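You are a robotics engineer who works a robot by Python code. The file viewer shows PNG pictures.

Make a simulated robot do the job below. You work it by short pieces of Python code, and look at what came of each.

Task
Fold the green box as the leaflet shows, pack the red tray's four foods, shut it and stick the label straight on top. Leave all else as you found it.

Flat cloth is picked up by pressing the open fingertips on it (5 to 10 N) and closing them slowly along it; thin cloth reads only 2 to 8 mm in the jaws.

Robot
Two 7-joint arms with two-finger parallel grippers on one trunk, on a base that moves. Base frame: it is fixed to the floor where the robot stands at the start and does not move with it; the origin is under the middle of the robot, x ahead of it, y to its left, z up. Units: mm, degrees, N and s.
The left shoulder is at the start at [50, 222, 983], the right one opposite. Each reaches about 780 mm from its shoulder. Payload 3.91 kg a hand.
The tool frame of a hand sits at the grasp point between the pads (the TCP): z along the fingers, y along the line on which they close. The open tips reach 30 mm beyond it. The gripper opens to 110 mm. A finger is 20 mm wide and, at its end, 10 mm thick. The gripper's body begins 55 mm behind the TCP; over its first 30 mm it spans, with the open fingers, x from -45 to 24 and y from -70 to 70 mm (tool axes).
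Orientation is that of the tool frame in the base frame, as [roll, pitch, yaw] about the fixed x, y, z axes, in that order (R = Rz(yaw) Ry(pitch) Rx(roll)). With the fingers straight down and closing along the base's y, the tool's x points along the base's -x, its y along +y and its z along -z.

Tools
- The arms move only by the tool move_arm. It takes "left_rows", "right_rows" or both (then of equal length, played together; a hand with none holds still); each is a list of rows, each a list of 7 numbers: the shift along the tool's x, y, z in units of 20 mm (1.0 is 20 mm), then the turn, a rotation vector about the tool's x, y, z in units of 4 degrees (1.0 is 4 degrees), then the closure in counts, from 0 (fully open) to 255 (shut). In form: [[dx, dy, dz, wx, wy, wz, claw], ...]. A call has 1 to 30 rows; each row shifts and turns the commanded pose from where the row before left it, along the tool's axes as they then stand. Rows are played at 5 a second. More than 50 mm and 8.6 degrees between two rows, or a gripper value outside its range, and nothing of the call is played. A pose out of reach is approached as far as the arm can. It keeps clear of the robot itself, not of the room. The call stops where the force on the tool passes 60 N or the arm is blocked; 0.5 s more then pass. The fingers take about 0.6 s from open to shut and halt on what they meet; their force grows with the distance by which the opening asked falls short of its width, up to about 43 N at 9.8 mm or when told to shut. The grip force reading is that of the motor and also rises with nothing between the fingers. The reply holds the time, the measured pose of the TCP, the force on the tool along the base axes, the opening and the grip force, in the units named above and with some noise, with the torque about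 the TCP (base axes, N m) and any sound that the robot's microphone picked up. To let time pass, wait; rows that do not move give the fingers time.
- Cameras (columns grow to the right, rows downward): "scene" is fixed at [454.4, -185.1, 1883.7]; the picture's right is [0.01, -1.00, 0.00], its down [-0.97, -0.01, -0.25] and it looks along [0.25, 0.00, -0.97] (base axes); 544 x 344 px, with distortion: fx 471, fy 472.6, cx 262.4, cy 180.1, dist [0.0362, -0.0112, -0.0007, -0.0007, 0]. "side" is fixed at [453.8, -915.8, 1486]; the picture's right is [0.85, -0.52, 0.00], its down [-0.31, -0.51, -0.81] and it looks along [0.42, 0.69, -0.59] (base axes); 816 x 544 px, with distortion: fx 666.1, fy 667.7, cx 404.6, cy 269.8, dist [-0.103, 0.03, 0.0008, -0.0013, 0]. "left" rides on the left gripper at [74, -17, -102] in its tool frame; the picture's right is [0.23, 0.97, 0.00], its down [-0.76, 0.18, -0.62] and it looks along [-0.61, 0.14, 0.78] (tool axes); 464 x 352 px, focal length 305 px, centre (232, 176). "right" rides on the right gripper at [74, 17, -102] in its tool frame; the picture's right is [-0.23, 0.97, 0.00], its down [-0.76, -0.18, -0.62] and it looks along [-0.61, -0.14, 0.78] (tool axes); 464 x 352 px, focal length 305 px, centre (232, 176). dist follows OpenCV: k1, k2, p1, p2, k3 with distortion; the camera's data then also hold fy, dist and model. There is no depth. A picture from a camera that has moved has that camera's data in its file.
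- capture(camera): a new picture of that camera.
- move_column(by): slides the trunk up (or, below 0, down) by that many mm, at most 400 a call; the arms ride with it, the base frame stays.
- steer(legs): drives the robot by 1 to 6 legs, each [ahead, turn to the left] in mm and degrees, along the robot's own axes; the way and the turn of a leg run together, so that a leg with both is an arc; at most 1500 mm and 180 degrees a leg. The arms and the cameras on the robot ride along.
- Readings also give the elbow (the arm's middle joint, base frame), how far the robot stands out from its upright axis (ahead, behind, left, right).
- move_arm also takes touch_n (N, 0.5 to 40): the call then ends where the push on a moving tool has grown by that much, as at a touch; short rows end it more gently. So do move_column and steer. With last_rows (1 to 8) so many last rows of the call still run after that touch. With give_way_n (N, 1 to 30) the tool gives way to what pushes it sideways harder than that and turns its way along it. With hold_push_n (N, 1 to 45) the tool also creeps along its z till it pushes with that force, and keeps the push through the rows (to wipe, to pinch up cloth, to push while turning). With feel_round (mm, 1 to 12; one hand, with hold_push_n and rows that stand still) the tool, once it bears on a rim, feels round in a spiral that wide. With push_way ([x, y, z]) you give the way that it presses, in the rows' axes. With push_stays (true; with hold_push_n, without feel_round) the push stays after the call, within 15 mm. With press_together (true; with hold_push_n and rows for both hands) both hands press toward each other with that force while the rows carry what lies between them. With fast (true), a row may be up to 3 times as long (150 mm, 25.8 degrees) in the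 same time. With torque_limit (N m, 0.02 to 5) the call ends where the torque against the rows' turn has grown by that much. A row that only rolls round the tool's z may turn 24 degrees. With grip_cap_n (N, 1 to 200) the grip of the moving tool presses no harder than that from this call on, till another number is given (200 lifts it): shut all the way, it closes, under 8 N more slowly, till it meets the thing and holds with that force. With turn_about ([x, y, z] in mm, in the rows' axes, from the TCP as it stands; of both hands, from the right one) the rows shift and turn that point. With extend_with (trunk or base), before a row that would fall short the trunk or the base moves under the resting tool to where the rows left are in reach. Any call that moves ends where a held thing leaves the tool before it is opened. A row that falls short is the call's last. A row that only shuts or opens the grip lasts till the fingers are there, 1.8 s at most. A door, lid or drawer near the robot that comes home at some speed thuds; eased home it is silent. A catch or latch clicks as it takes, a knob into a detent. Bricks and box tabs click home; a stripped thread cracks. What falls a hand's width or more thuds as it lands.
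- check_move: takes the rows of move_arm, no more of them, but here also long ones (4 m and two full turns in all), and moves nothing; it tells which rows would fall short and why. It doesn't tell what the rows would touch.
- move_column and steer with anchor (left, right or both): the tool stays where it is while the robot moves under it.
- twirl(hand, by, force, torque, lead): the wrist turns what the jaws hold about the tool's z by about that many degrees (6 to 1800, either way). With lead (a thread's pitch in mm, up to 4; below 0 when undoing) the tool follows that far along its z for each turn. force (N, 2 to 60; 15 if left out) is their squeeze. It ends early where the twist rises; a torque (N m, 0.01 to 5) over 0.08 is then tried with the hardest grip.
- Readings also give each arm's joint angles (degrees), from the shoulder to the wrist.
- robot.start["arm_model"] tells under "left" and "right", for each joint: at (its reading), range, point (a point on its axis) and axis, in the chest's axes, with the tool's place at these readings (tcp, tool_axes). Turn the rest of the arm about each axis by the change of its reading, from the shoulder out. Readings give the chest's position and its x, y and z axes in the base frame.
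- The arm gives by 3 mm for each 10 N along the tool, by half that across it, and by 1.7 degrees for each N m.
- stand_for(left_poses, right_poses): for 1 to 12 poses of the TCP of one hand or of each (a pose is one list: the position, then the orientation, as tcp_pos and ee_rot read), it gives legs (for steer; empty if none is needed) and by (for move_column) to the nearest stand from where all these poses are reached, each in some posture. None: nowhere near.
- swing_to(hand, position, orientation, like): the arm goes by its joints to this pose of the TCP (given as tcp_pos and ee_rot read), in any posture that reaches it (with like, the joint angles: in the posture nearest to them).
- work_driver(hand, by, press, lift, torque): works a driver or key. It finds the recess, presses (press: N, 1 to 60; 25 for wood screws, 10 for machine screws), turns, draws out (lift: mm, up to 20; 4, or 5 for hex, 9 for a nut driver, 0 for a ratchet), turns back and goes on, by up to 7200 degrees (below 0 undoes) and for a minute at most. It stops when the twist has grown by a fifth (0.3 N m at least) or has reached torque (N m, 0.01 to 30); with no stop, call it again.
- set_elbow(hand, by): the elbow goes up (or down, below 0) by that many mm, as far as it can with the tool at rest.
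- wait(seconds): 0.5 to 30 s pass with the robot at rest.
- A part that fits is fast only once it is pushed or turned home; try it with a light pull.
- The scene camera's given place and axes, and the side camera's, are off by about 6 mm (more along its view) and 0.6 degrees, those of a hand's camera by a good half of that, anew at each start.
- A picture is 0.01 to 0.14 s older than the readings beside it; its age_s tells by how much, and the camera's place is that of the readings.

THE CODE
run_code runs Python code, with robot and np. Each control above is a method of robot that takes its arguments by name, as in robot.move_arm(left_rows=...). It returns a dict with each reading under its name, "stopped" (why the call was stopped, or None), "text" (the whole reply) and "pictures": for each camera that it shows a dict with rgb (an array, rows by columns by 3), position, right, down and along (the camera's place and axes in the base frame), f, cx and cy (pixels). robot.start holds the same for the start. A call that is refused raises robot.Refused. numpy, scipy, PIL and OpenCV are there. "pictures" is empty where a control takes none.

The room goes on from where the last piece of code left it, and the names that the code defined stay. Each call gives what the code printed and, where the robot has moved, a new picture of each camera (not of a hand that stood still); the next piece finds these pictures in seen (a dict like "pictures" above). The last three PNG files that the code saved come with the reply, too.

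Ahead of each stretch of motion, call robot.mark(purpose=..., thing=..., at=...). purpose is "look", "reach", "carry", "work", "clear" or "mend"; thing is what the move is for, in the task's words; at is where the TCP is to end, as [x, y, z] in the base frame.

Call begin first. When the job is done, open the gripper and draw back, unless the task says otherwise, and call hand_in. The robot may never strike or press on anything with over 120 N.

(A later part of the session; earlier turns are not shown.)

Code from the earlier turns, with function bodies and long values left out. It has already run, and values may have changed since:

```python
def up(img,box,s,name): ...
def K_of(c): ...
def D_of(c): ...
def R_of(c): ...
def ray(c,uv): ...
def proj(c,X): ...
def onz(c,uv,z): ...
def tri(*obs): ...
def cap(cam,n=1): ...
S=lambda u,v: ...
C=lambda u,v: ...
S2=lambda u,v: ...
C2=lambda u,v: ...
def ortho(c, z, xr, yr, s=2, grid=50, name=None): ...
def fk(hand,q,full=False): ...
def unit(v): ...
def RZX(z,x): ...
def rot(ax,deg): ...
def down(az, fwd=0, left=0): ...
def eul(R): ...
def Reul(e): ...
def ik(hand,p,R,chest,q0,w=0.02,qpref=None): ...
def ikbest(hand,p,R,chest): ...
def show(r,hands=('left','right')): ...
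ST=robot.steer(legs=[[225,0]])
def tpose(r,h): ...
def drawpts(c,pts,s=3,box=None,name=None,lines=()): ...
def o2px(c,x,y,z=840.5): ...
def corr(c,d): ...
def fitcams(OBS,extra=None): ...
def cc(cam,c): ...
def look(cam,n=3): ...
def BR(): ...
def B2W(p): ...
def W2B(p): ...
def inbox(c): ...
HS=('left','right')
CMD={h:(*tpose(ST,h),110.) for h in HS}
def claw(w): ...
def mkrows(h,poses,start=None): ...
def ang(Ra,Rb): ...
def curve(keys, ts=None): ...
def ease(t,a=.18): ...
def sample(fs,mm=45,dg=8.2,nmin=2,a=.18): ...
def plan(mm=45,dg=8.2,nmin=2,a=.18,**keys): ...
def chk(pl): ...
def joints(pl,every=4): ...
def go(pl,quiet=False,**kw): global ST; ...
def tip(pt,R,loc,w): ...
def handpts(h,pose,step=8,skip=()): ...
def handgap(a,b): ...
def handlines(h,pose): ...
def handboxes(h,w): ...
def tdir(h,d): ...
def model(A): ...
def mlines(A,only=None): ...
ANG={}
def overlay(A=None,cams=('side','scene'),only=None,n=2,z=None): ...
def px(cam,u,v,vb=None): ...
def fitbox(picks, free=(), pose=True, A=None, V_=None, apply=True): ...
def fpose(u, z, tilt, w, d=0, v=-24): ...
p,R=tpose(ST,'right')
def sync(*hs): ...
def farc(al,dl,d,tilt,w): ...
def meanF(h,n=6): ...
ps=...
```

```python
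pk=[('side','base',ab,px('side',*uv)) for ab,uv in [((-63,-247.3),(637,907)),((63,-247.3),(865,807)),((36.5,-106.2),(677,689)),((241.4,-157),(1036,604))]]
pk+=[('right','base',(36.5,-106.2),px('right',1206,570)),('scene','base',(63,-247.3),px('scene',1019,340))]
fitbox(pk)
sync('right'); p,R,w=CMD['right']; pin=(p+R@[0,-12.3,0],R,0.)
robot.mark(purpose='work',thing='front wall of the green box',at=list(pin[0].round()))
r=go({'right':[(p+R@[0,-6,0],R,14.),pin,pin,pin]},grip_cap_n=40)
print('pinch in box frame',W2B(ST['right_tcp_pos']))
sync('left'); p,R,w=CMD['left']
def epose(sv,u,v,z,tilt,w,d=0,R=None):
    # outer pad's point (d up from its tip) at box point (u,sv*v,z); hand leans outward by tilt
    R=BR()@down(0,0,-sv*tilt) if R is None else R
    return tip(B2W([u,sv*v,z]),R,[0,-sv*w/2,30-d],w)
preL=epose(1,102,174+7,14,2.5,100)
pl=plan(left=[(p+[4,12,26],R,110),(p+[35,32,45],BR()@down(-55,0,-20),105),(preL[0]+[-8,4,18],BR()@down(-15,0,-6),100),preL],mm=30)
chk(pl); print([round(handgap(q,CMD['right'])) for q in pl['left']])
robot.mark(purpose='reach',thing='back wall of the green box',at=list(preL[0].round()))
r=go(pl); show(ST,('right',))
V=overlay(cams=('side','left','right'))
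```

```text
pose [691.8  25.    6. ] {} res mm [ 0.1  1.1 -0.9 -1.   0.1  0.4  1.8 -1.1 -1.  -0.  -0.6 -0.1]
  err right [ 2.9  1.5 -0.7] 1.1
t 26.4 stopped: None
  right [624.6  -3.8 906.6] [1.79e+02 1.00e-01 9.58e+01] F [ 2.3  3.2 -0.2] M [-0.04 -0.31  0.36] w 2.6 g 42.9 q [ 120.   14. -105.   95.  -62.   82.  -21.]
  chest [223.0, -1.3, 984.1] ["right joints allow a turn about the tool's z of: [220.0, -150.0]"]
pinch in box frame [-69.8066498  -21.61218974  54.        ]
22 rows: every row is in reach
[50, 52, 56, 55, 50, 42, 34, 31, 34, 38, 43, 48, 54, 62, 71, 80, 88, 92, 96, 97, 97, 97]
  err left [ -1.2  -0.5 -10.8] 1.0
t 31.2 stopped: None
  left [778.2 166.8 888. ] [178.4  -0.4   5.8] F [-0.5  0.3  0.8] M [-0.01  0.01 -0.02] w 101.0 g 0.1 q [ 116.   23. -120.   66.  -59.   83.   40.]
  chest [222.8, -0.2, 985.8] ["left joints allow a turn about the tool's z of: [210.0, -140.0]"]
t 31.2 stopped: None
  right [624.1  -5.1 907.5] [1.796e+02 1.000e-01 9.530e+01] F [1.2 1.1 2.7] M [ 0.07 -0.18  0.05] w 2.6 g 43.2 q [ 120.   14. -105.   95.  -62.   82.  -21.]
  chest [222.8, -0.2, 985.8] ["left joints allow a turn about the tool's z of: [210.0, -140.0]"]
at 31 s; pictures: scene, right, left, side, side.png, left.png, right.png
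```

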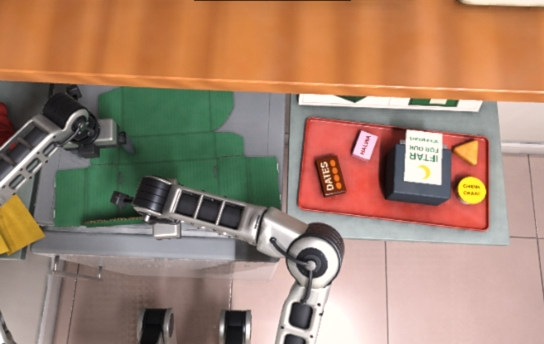

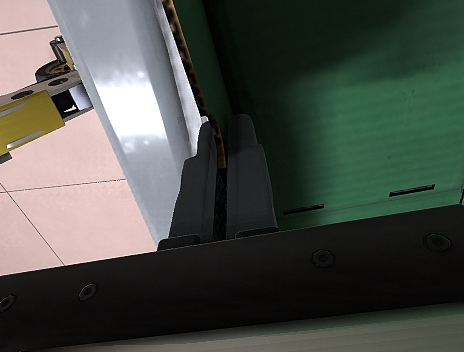

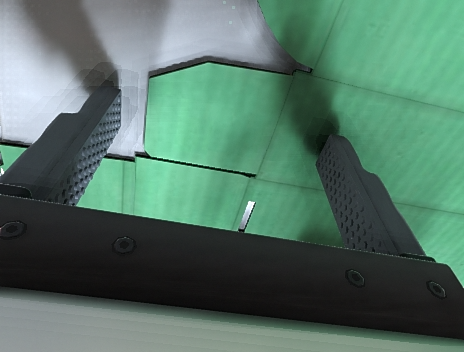

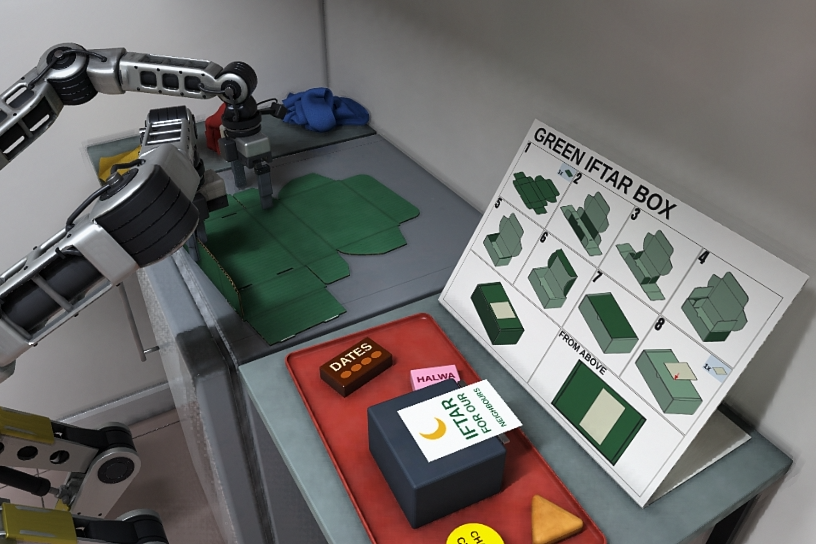

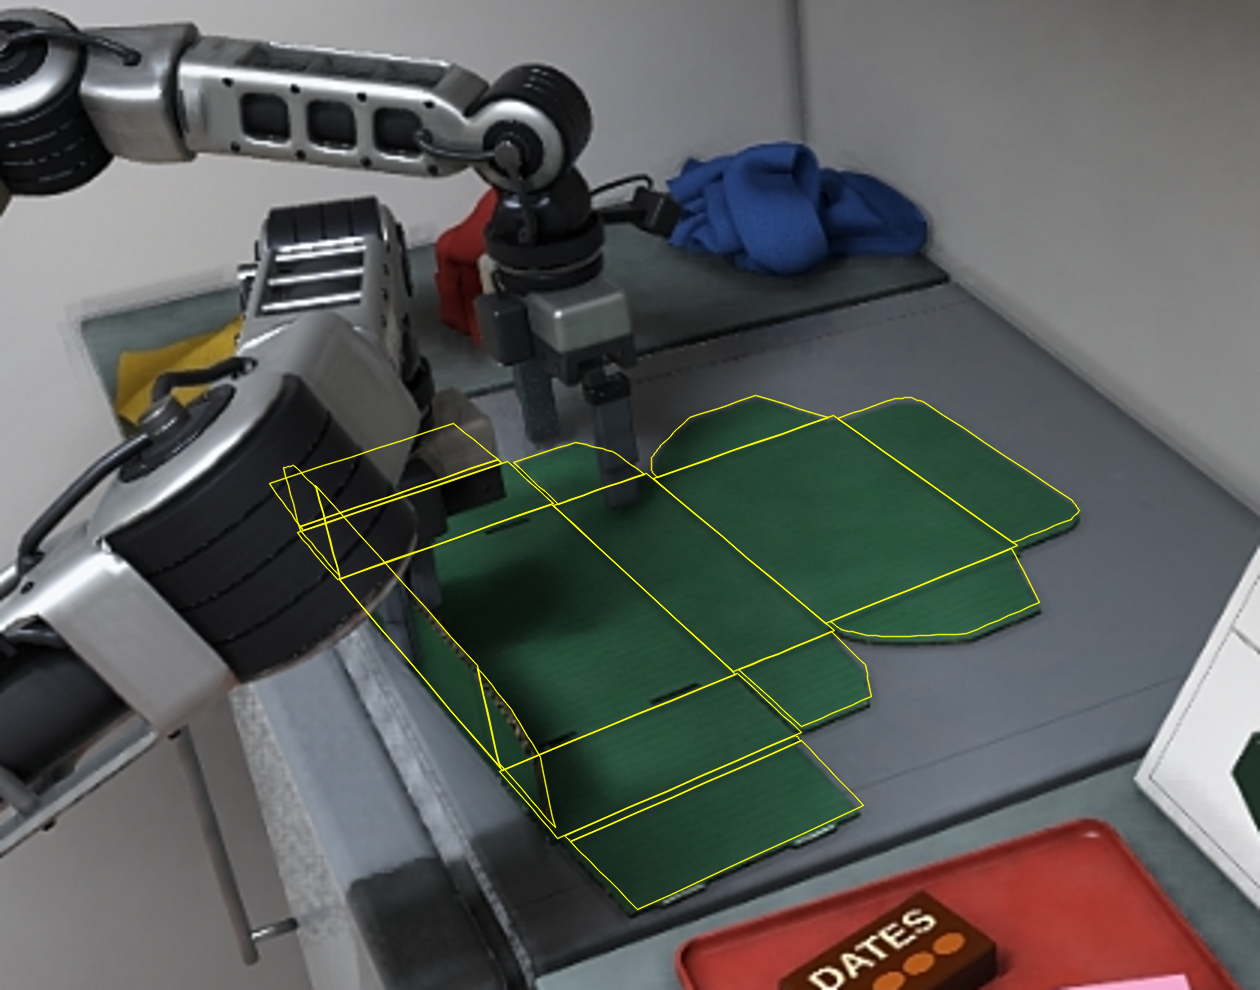

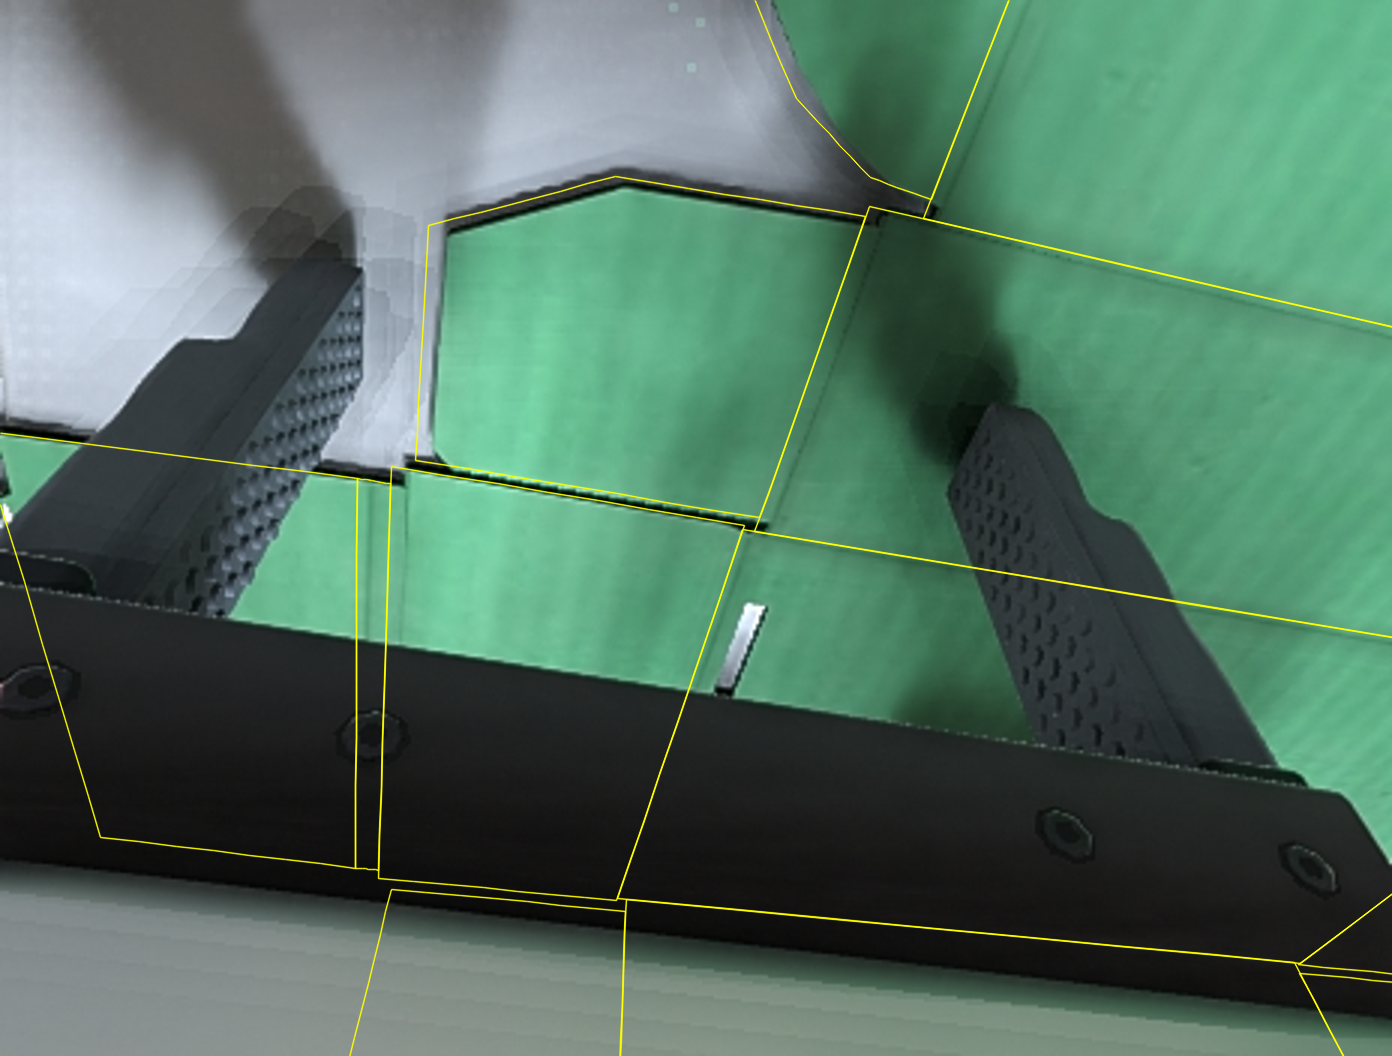

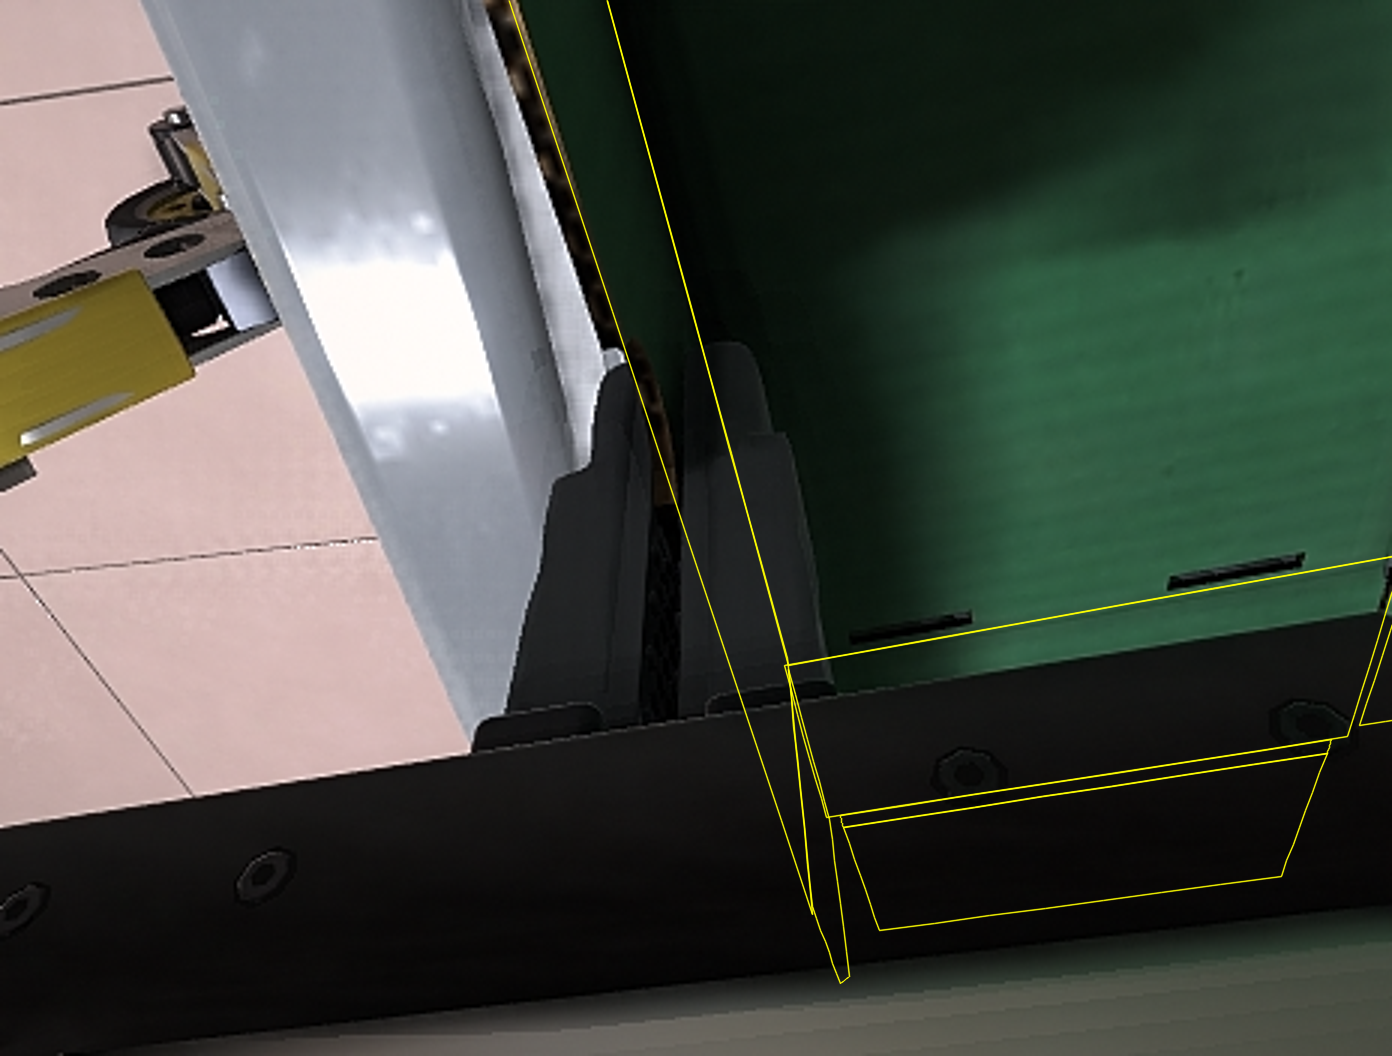

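```python
sync()
def wt(s=1):
    global ST; ST=robot.wait(seconds=s); return ST
def hinge_moment(h,pt,ax):
    F=np.array(ST[h+'_wrist_force']); M=np.array(ST[h+'_moment']); r_=(np.array(ST[h+'_tcp_pos'])-pt)/1000
    return round(float((M+np.cross(r_,F))@ax),3),F
def about(pose,pt,ax,deg,w=None):
    p,R,w0=pose; Q=rot(ax,deg); return (pt+Q@(p-pt),Q@R,w0 if w is None else w)
P90=CMD['right']; axF=P90[1][:,0].copy(); axF[2]=0; axF=unit(axF); ptF=np.r_[P90[0][:2],851.3]
wt(.8); print(90,hinge_moment('right',ptF,axF))
ps=[about(P90,ptF,axF,a) for a in (4,10,16,20)]
print([round(handgap(CMD['left'],q)) for q in ps])
robot.mark(purpose='work',thing='front wall of the green box',at=list(ps[-1][0].round()))
r=go({'right':ps+[ps[-1]]*4}); print(110,hinge_moment('right',ptF,axF))
ANG['F']=110
V=overlay(cams=('side',))
```

```text
90 (-0.211, array([-0.5,  1.3,  2.9]))
[83, 65, 48, 38]
  err right [-0.4 -1.1 -1.3] 0.3
t 33.7 stopped: None
  right [642.8  -4.4 902.8] [-1.601e+02  1.000e-01  9.520e+01] F [ 1.6 -0.1  2.7] M [-0.12 -0.16  0.06] w 2.6 g 42.9 q [ 112.    7. -104.   72.  -50.   98.  -33.]
  chest [222.9, -0.2, 985.8] ["right joints allow a turn about the tool's z of: [230.0, -140.0]"]
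110 (-0.117, array([ 1.6, -0.1,  2.7]))
at 34 s; pictures: scene, right, side, side.png
```

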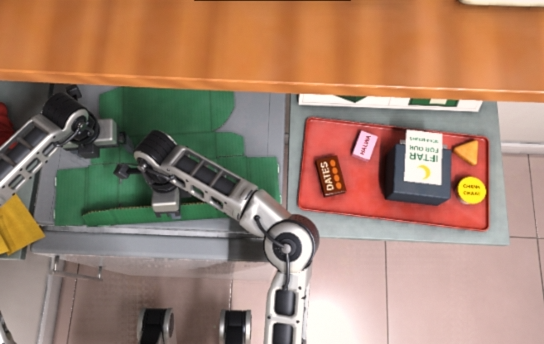

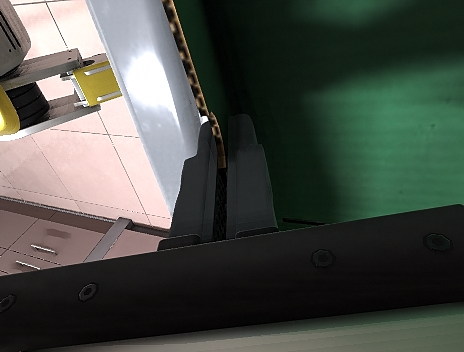

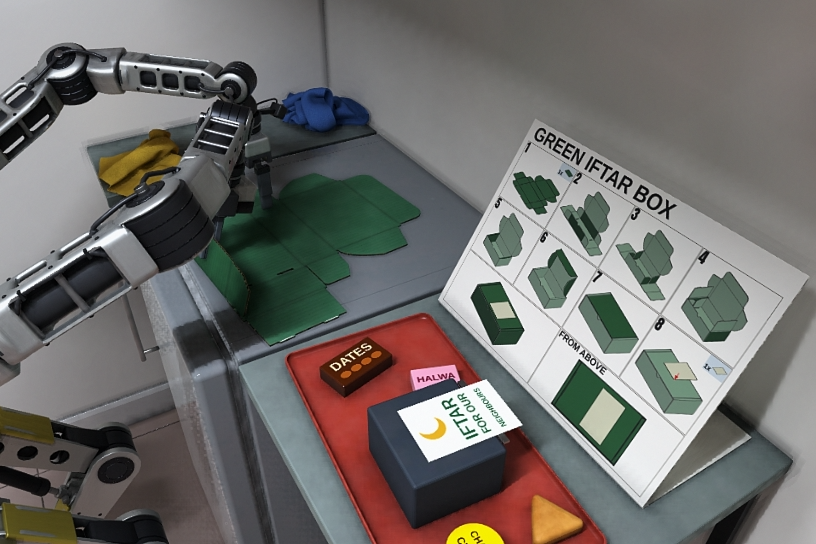

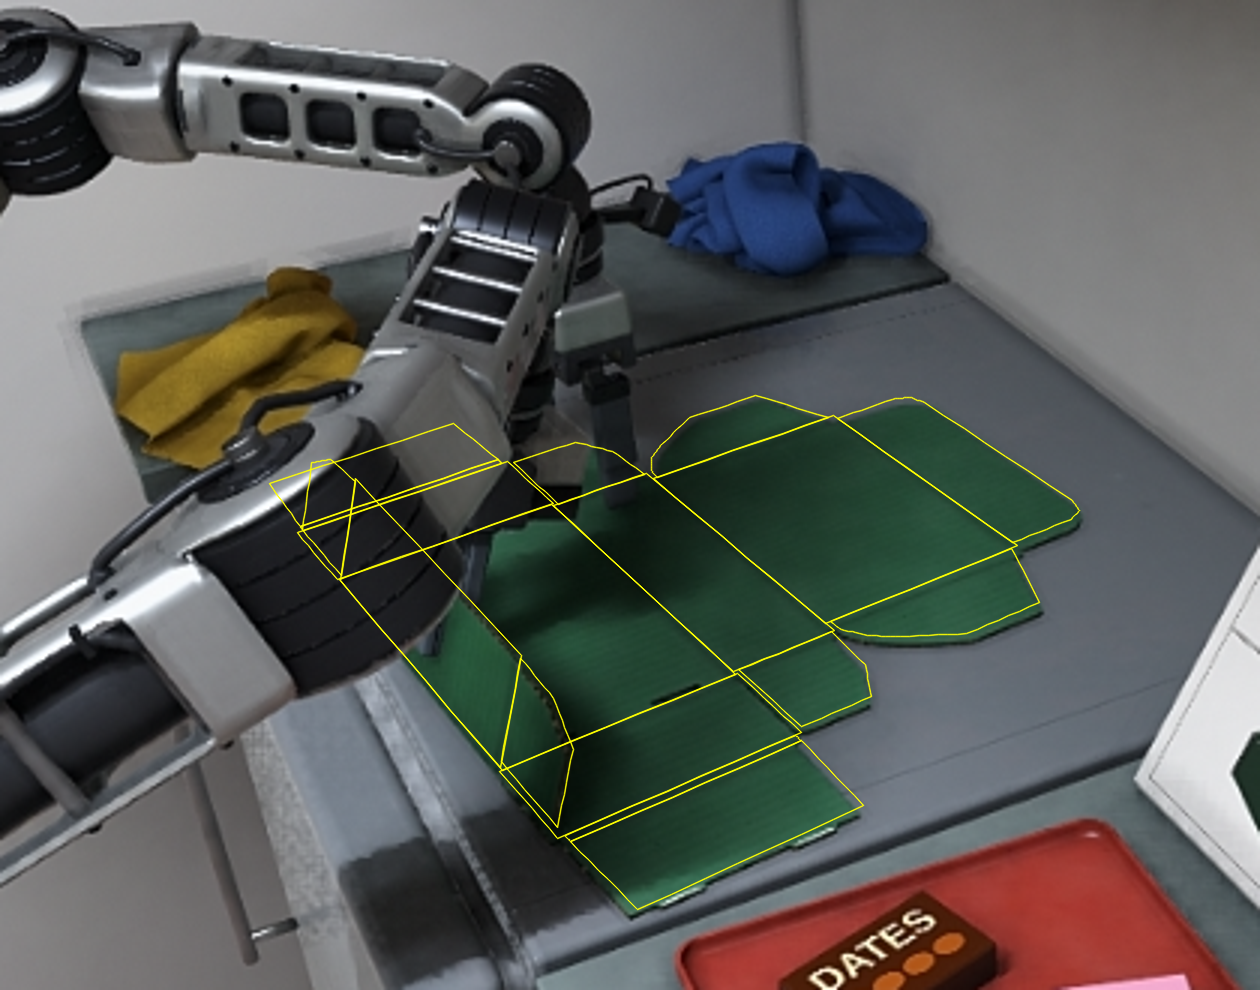

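```python
wt(1.5); print(110,hinge_moment('right',ptF,axF),ST['right_moment'])
ps=[about(P90,ptF,axF,a) for a in (16,9,3,0)]
r=go({'right':ps}); wt(1.5); print(90,hinge_moment('right',ptF,axF),ST['right_moment'],ST['left_wrist_force'],ST['left_moment'])
ANG['F']=90
V=overlay(cams=('side','left'))
```

```text
110 (-0.19, array([0.5, 0. , 2.5])) [-0.11, -0.18, 0.07]
  err right [-1.3 -1.4 -1.4] 0.2
t 36.3 stopped: None
  right [622.8  -6.5 906.1] [1.797e+02 1.000e-01 9.510e+01] F [ 0.7 -0.2  3.9] M [-0.09 -0.15 -0.01] w 2.6 g 43.9 q [ 120.   14. -105.   95.  -62.   82.  -21.]
  chest [222.7, -0.2, 985.8] ["right joints allow a turn about the tool's z of: [220.0, -160.0]"]
90 (-0.143, array([-1.1,  0.5,  2.7])) [-0.11, -0.1, 0.0] [-0.3, -0.6, 0.1] [-0.02, 0.03, 0.0]
at 38 s; pictures: scene, right, side, side.png, left.png
```

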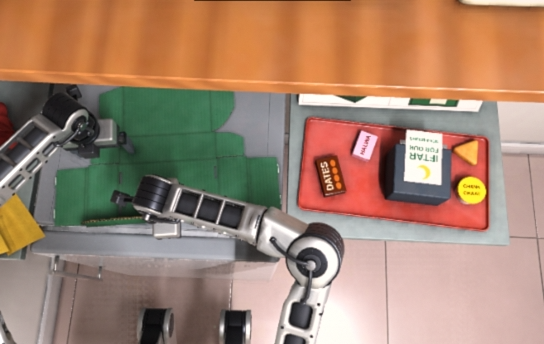

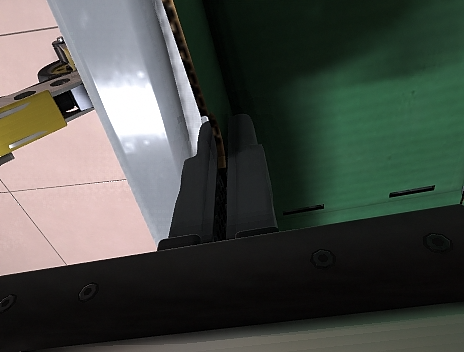

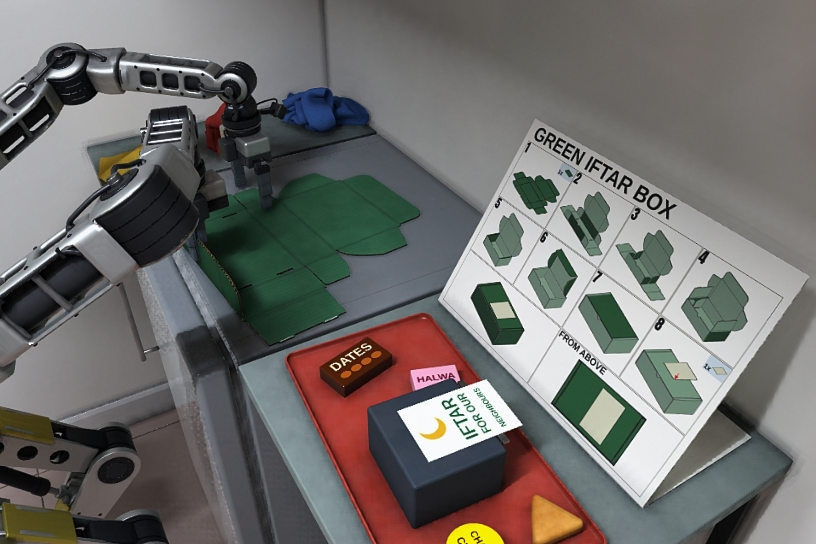

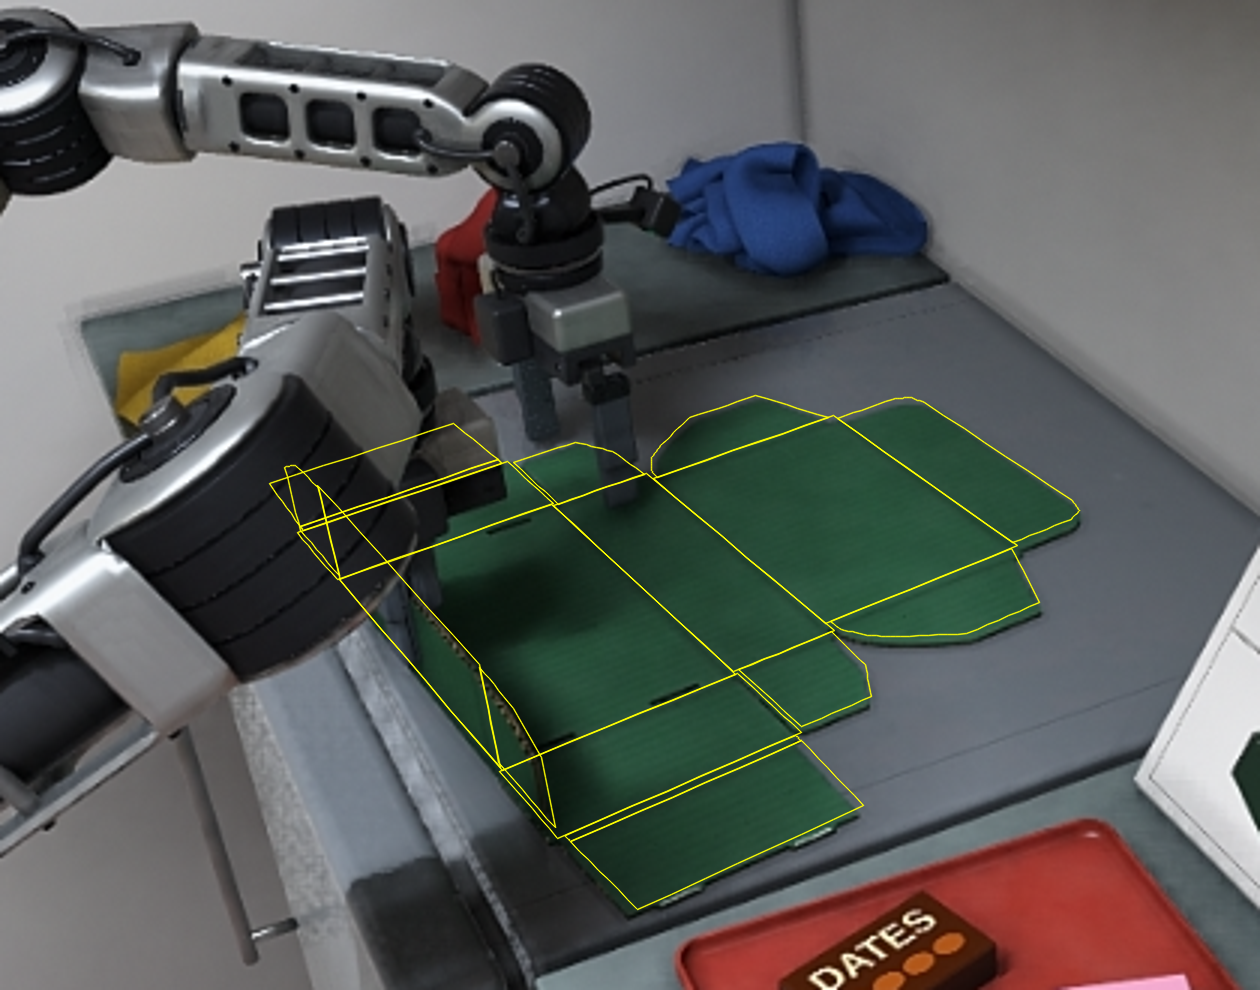

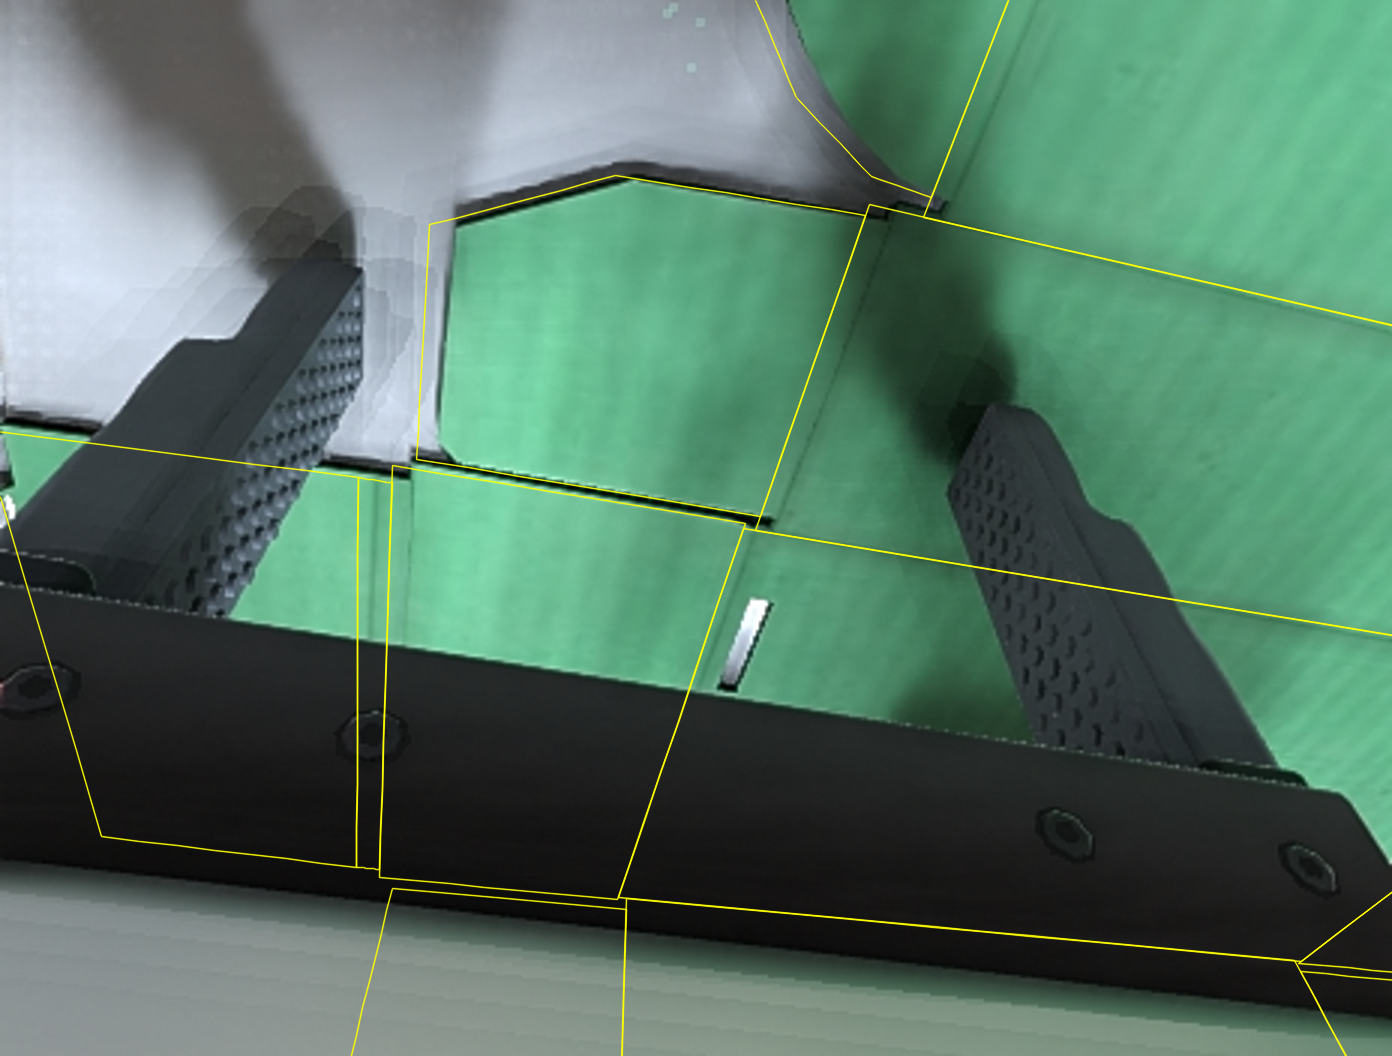

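```python
pk=[('left','base',ab,px('left',*uv)) for ab,uv in [((116,174),(457,227)),((129.3,147.8),(634,179)),((51,106.3),(761,601))]]
pk+=[('side','base',ab,px('side',*uv)) for ab,uv in [((-63,-247.3),(634,914)),((63,-247.3),(861,813)),((36.5,-106.2),(674,694)),((241.4,-157),(1041,610))]]
fitbox(pk)
Rl=BR()@down(0)
hp=lambda z:tip(B2W([104,108,z]),Rl,[0,0,30],100)
robot.mark(purpose='work',thing='green box blank',at=list(hp(0)[0].round()))
p=CMD['left'][0]
r=go({'left':[(p+[0,-7,3],Rl,100.),hp(6),hp(2),hp(-2),hp(-6),hp(-9),hp(-9)]})
robot.mark(purpose='work',thing='front wall of the green box',at=list(P90[0].round()))
p,R,_=P90
r=go({'right':[(p,R,20.),(p,R,45.),(p,R,70.),(p,R,90.),(p,R,90.)]}); show(ST,('left',))
ANG['F']=60
V=overlay(cams=('side','right','scene'))
```

```text
pose [690.7  22.3   5.4] {} res mm [-0.5  0.1  1.2  0.2  0.3  0.2 -0.9  0.4 -0.3 -0.9  1.   0.  -0.3 -1.3]
  err left [-0.9 -1.4  9.1] 0.3
t 39.3 stopped: None
  left [783.1 138.2 882.7] [ 1.799e+02 -1.000e-01  5.200e+00] F [-0.7 -0.2 17.8] M [ 0.14  0.05 -0.02] w 100.9 g 0.0 q [ 114.   17. -119.   61.  -59.   84.   41.]
  chest [222.3, -0.7, 985.3] ["left joints allow a turn about the tool's z of: [210.0, -140.0]"]
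  err right [-1.1 -0.8 -2. ] 0.2
t 41.3 stopped: None
  right [623.   -5.9 905.5] [1.796e+02 1.000e-01 9.510e+01] F [ 0.4  0.2 -0.1] M [-0.02 -0.03 -0.02] w 89.6 g 0.3 q [ 120.   14. -105.   95.  -62.   82.  -20.]
  chest [222.2, -0.8, 985.1] ["right joints allow a turn about the tool's z of: [220.0, -160.0]"]
t 41.3 stopped: None
  left [783.1 138.2 882.7] [ 1.799e+02 -1.000e-01  5.200e+00] F [-1.6 -0.6 17.3] M [ 0.11  0.   -0.04] w 100.9 g 0.0 q [ 114.   17. -119.   61.  -59.   84.   41.]
  chest [222.2, -0.8, 985.1] ["right joints allow a turn about the tool's z of: [220.0, -160.0]"]
at 41 s; pictures: scene, right, left, side, side.png, right.png, scene.png
```

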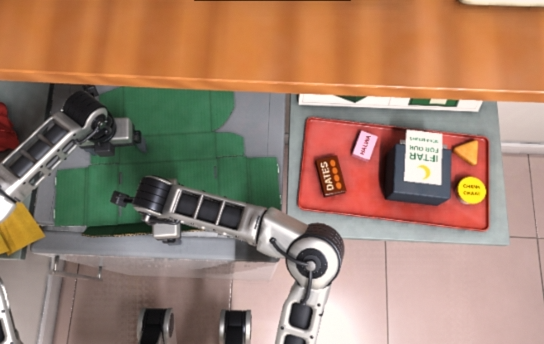

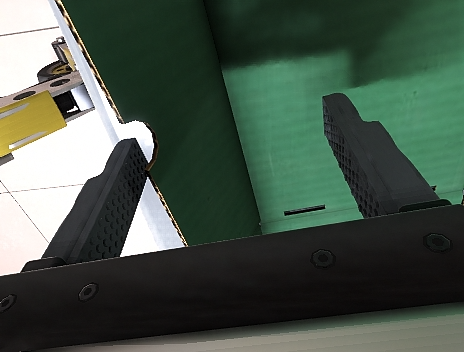

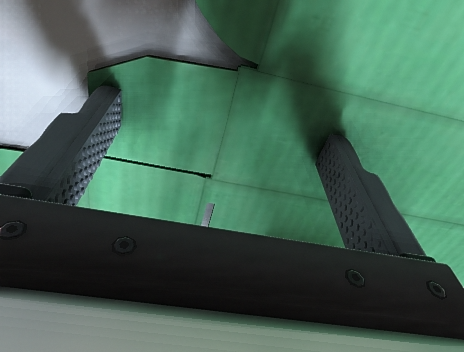

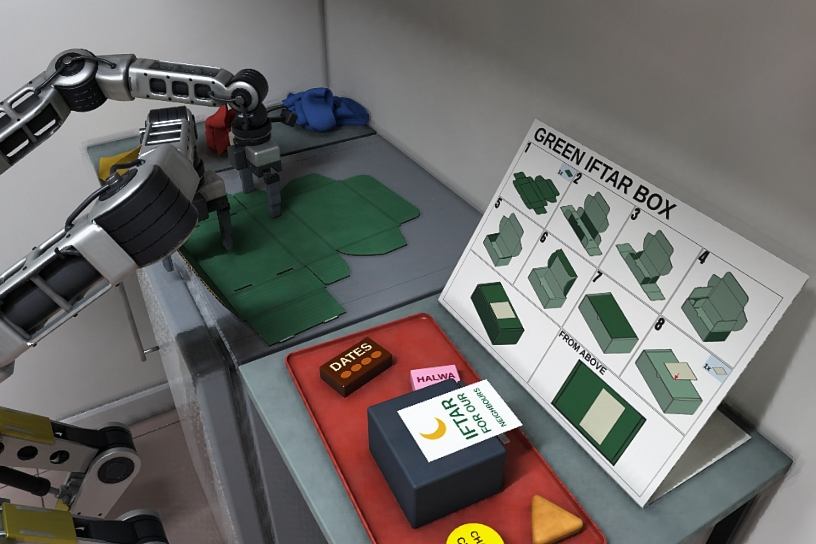

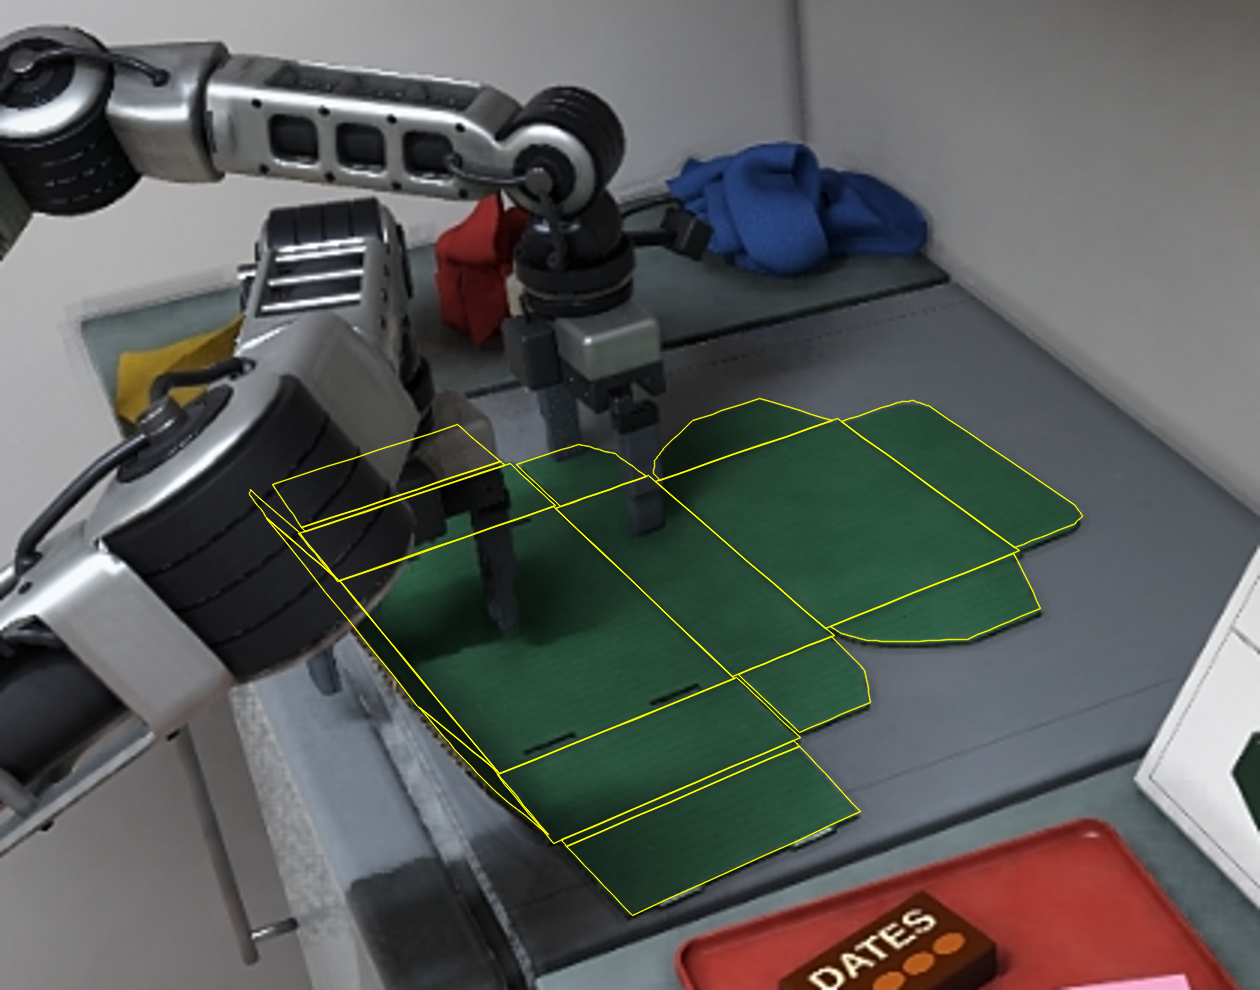

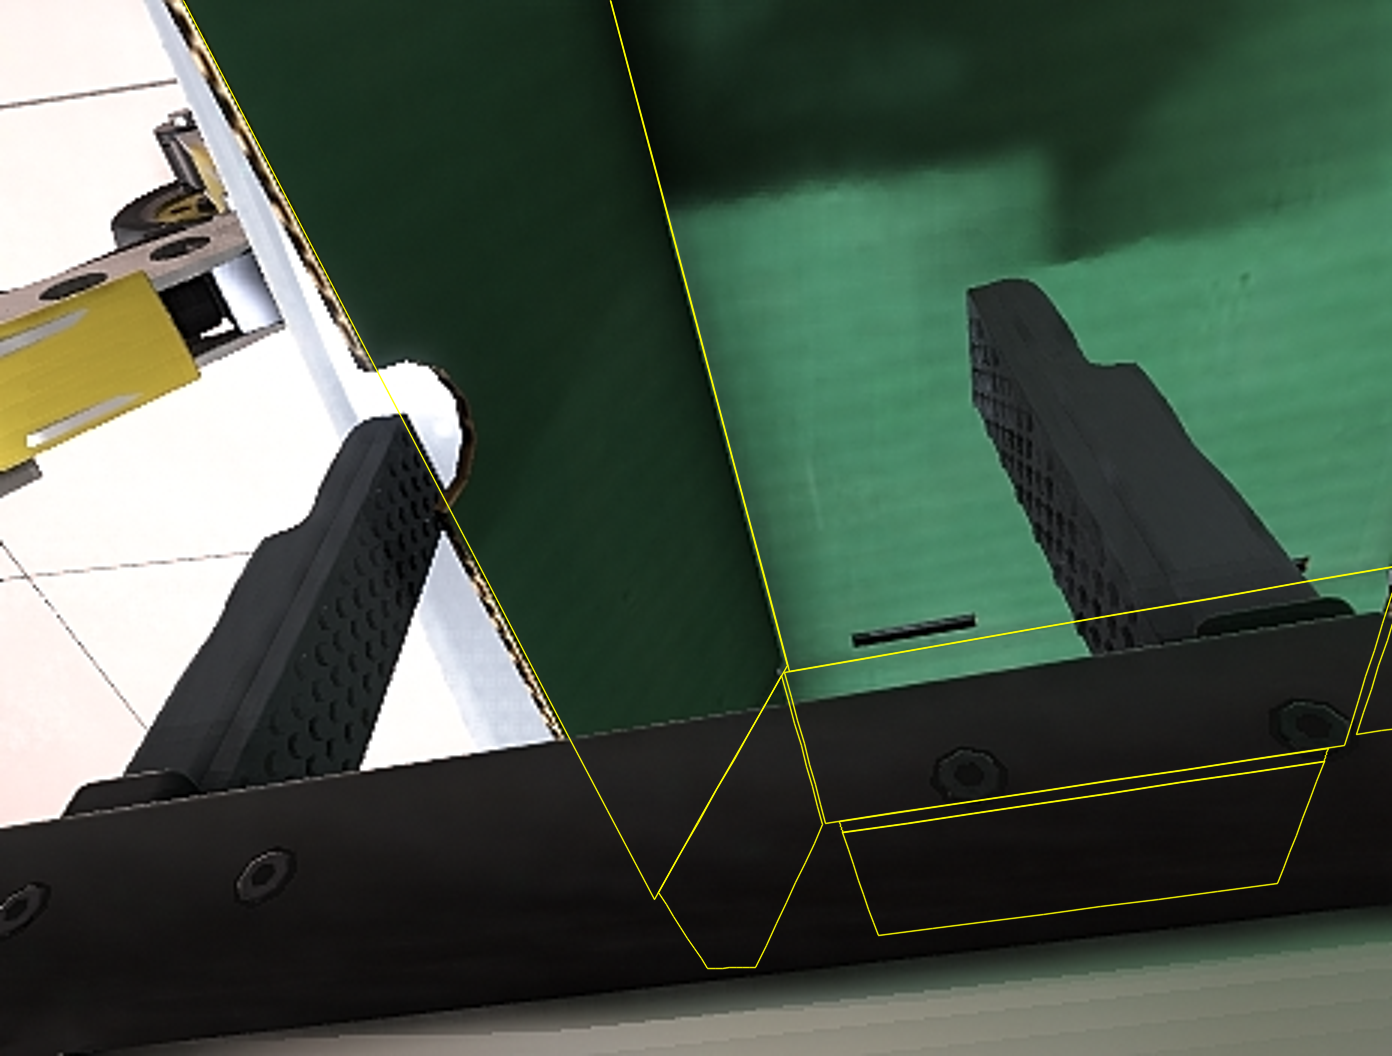

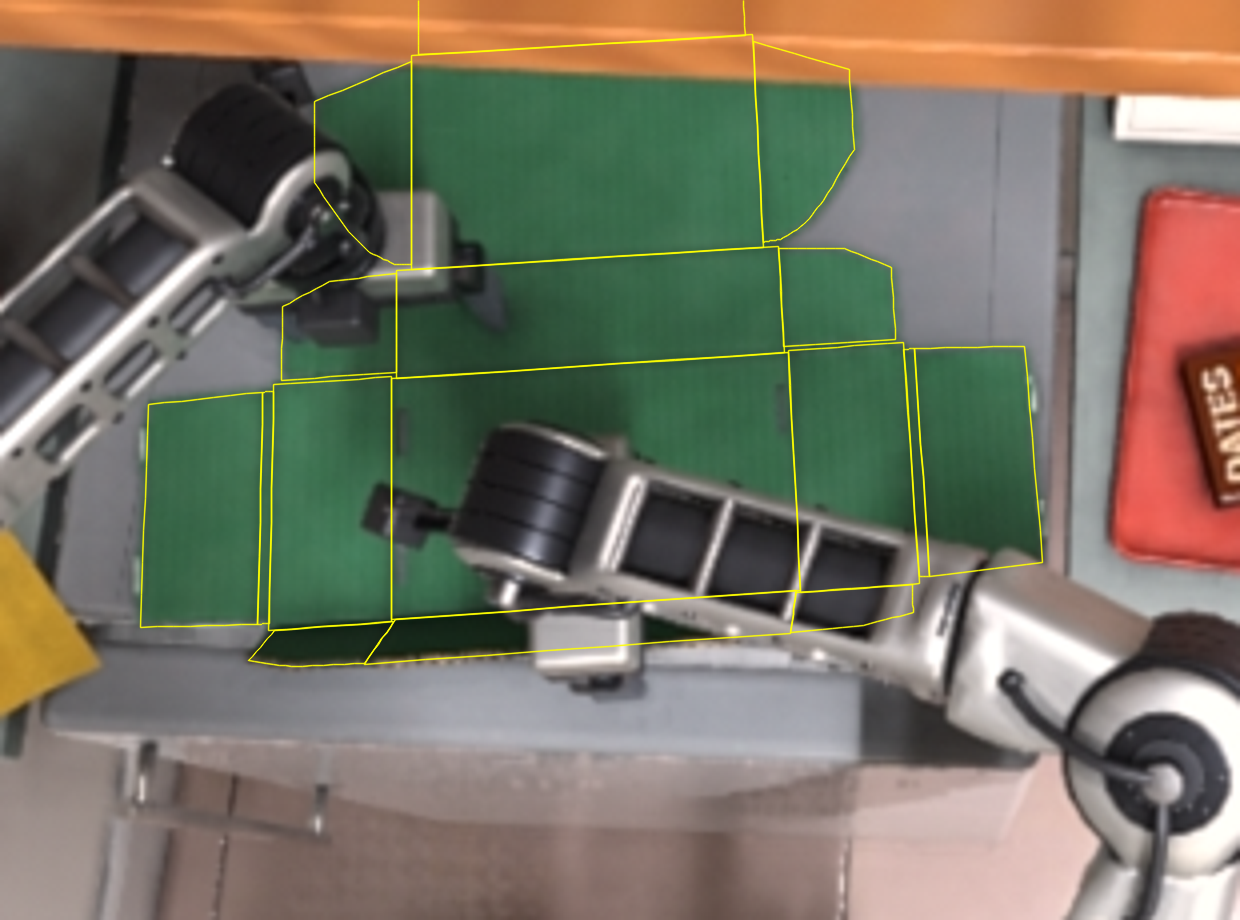

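```python
sync('right')
def face(al,r_,t=2.3):
    a=np.radians(al); return -68.8-r_*np.cos(a)-t*np.sin(a), r_*np.sin(a)-t*np.cos(a)
fp=lambda u,z,w:fpose(u,z,0,w,0,v=-26)
ps=[fp(-108,36,76),fp(-99,46,60),fp(-85,52,46)]+[fp(*face(al,r_),w) for al,r_,w in [(90,54,36),(104,54,30),(118,53,30),(130,52,30),(137,52,30),(140,52,30),(140,52,30)]]
print([round(handgap(CMD['left'],q)) for q in ps])
robot.mark(purpose='work',thing='front wall of the green box',at=list(ps[-1][0].round()))
r=go({'right':ps})
ANG['F']=140; V=overlay(cams=('side',)); import shutil; shutil.copy('side.png','a.png')
ps=[fp(*face(al,r_),w) for al,r_,w in [(134,53,30),(120,54,32),(104,53,38),(90,49,44)]]+[fp(-84,42,48),fp(-92,36,48)]
r=go({'right':ps})
ANG['F']=90; V=overlay(cams=('side','right'))
```

```text
[95, 97, 90, 81, 71, 59, 50, 45, 44, 44]
  err right [-2.2 -1.2  1.3] 0.7
t 43.5 stopped: None
  right [675.6  -6.3 919.1] [-179.3   -0.2   95.5] F [-3.1 -0.8  3.2] M [-0.01  0.15  0.01] w 30.2 g 1.3 q [ 117.   10. -104.   79.  -62.   87.  -31.]
  chest [222.0, -0.8, 985.1] ["right joints allow a turn about the tool's z of: [230.0, -140.0]"]
  err right [-0.7 -0.8  0.8] 0.1
t 45.0 stopped: None
  right [624.8 -10.9 919.4] [-180.     0.    95.5] F [-0.1  0.5 -0.4] M [0.04 0.   0.  ] w 47.9 g 0.3 q [ 121.   15. -104.   94.  -60.   84.  -22.]
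  chest [222.5, -1.0, 983.7] ["right joints allow a turn about the tool's z of: [230.0, -150.0]"]
at 45 s; pictures: scene, right, side, a.png, side.png, right.png
```

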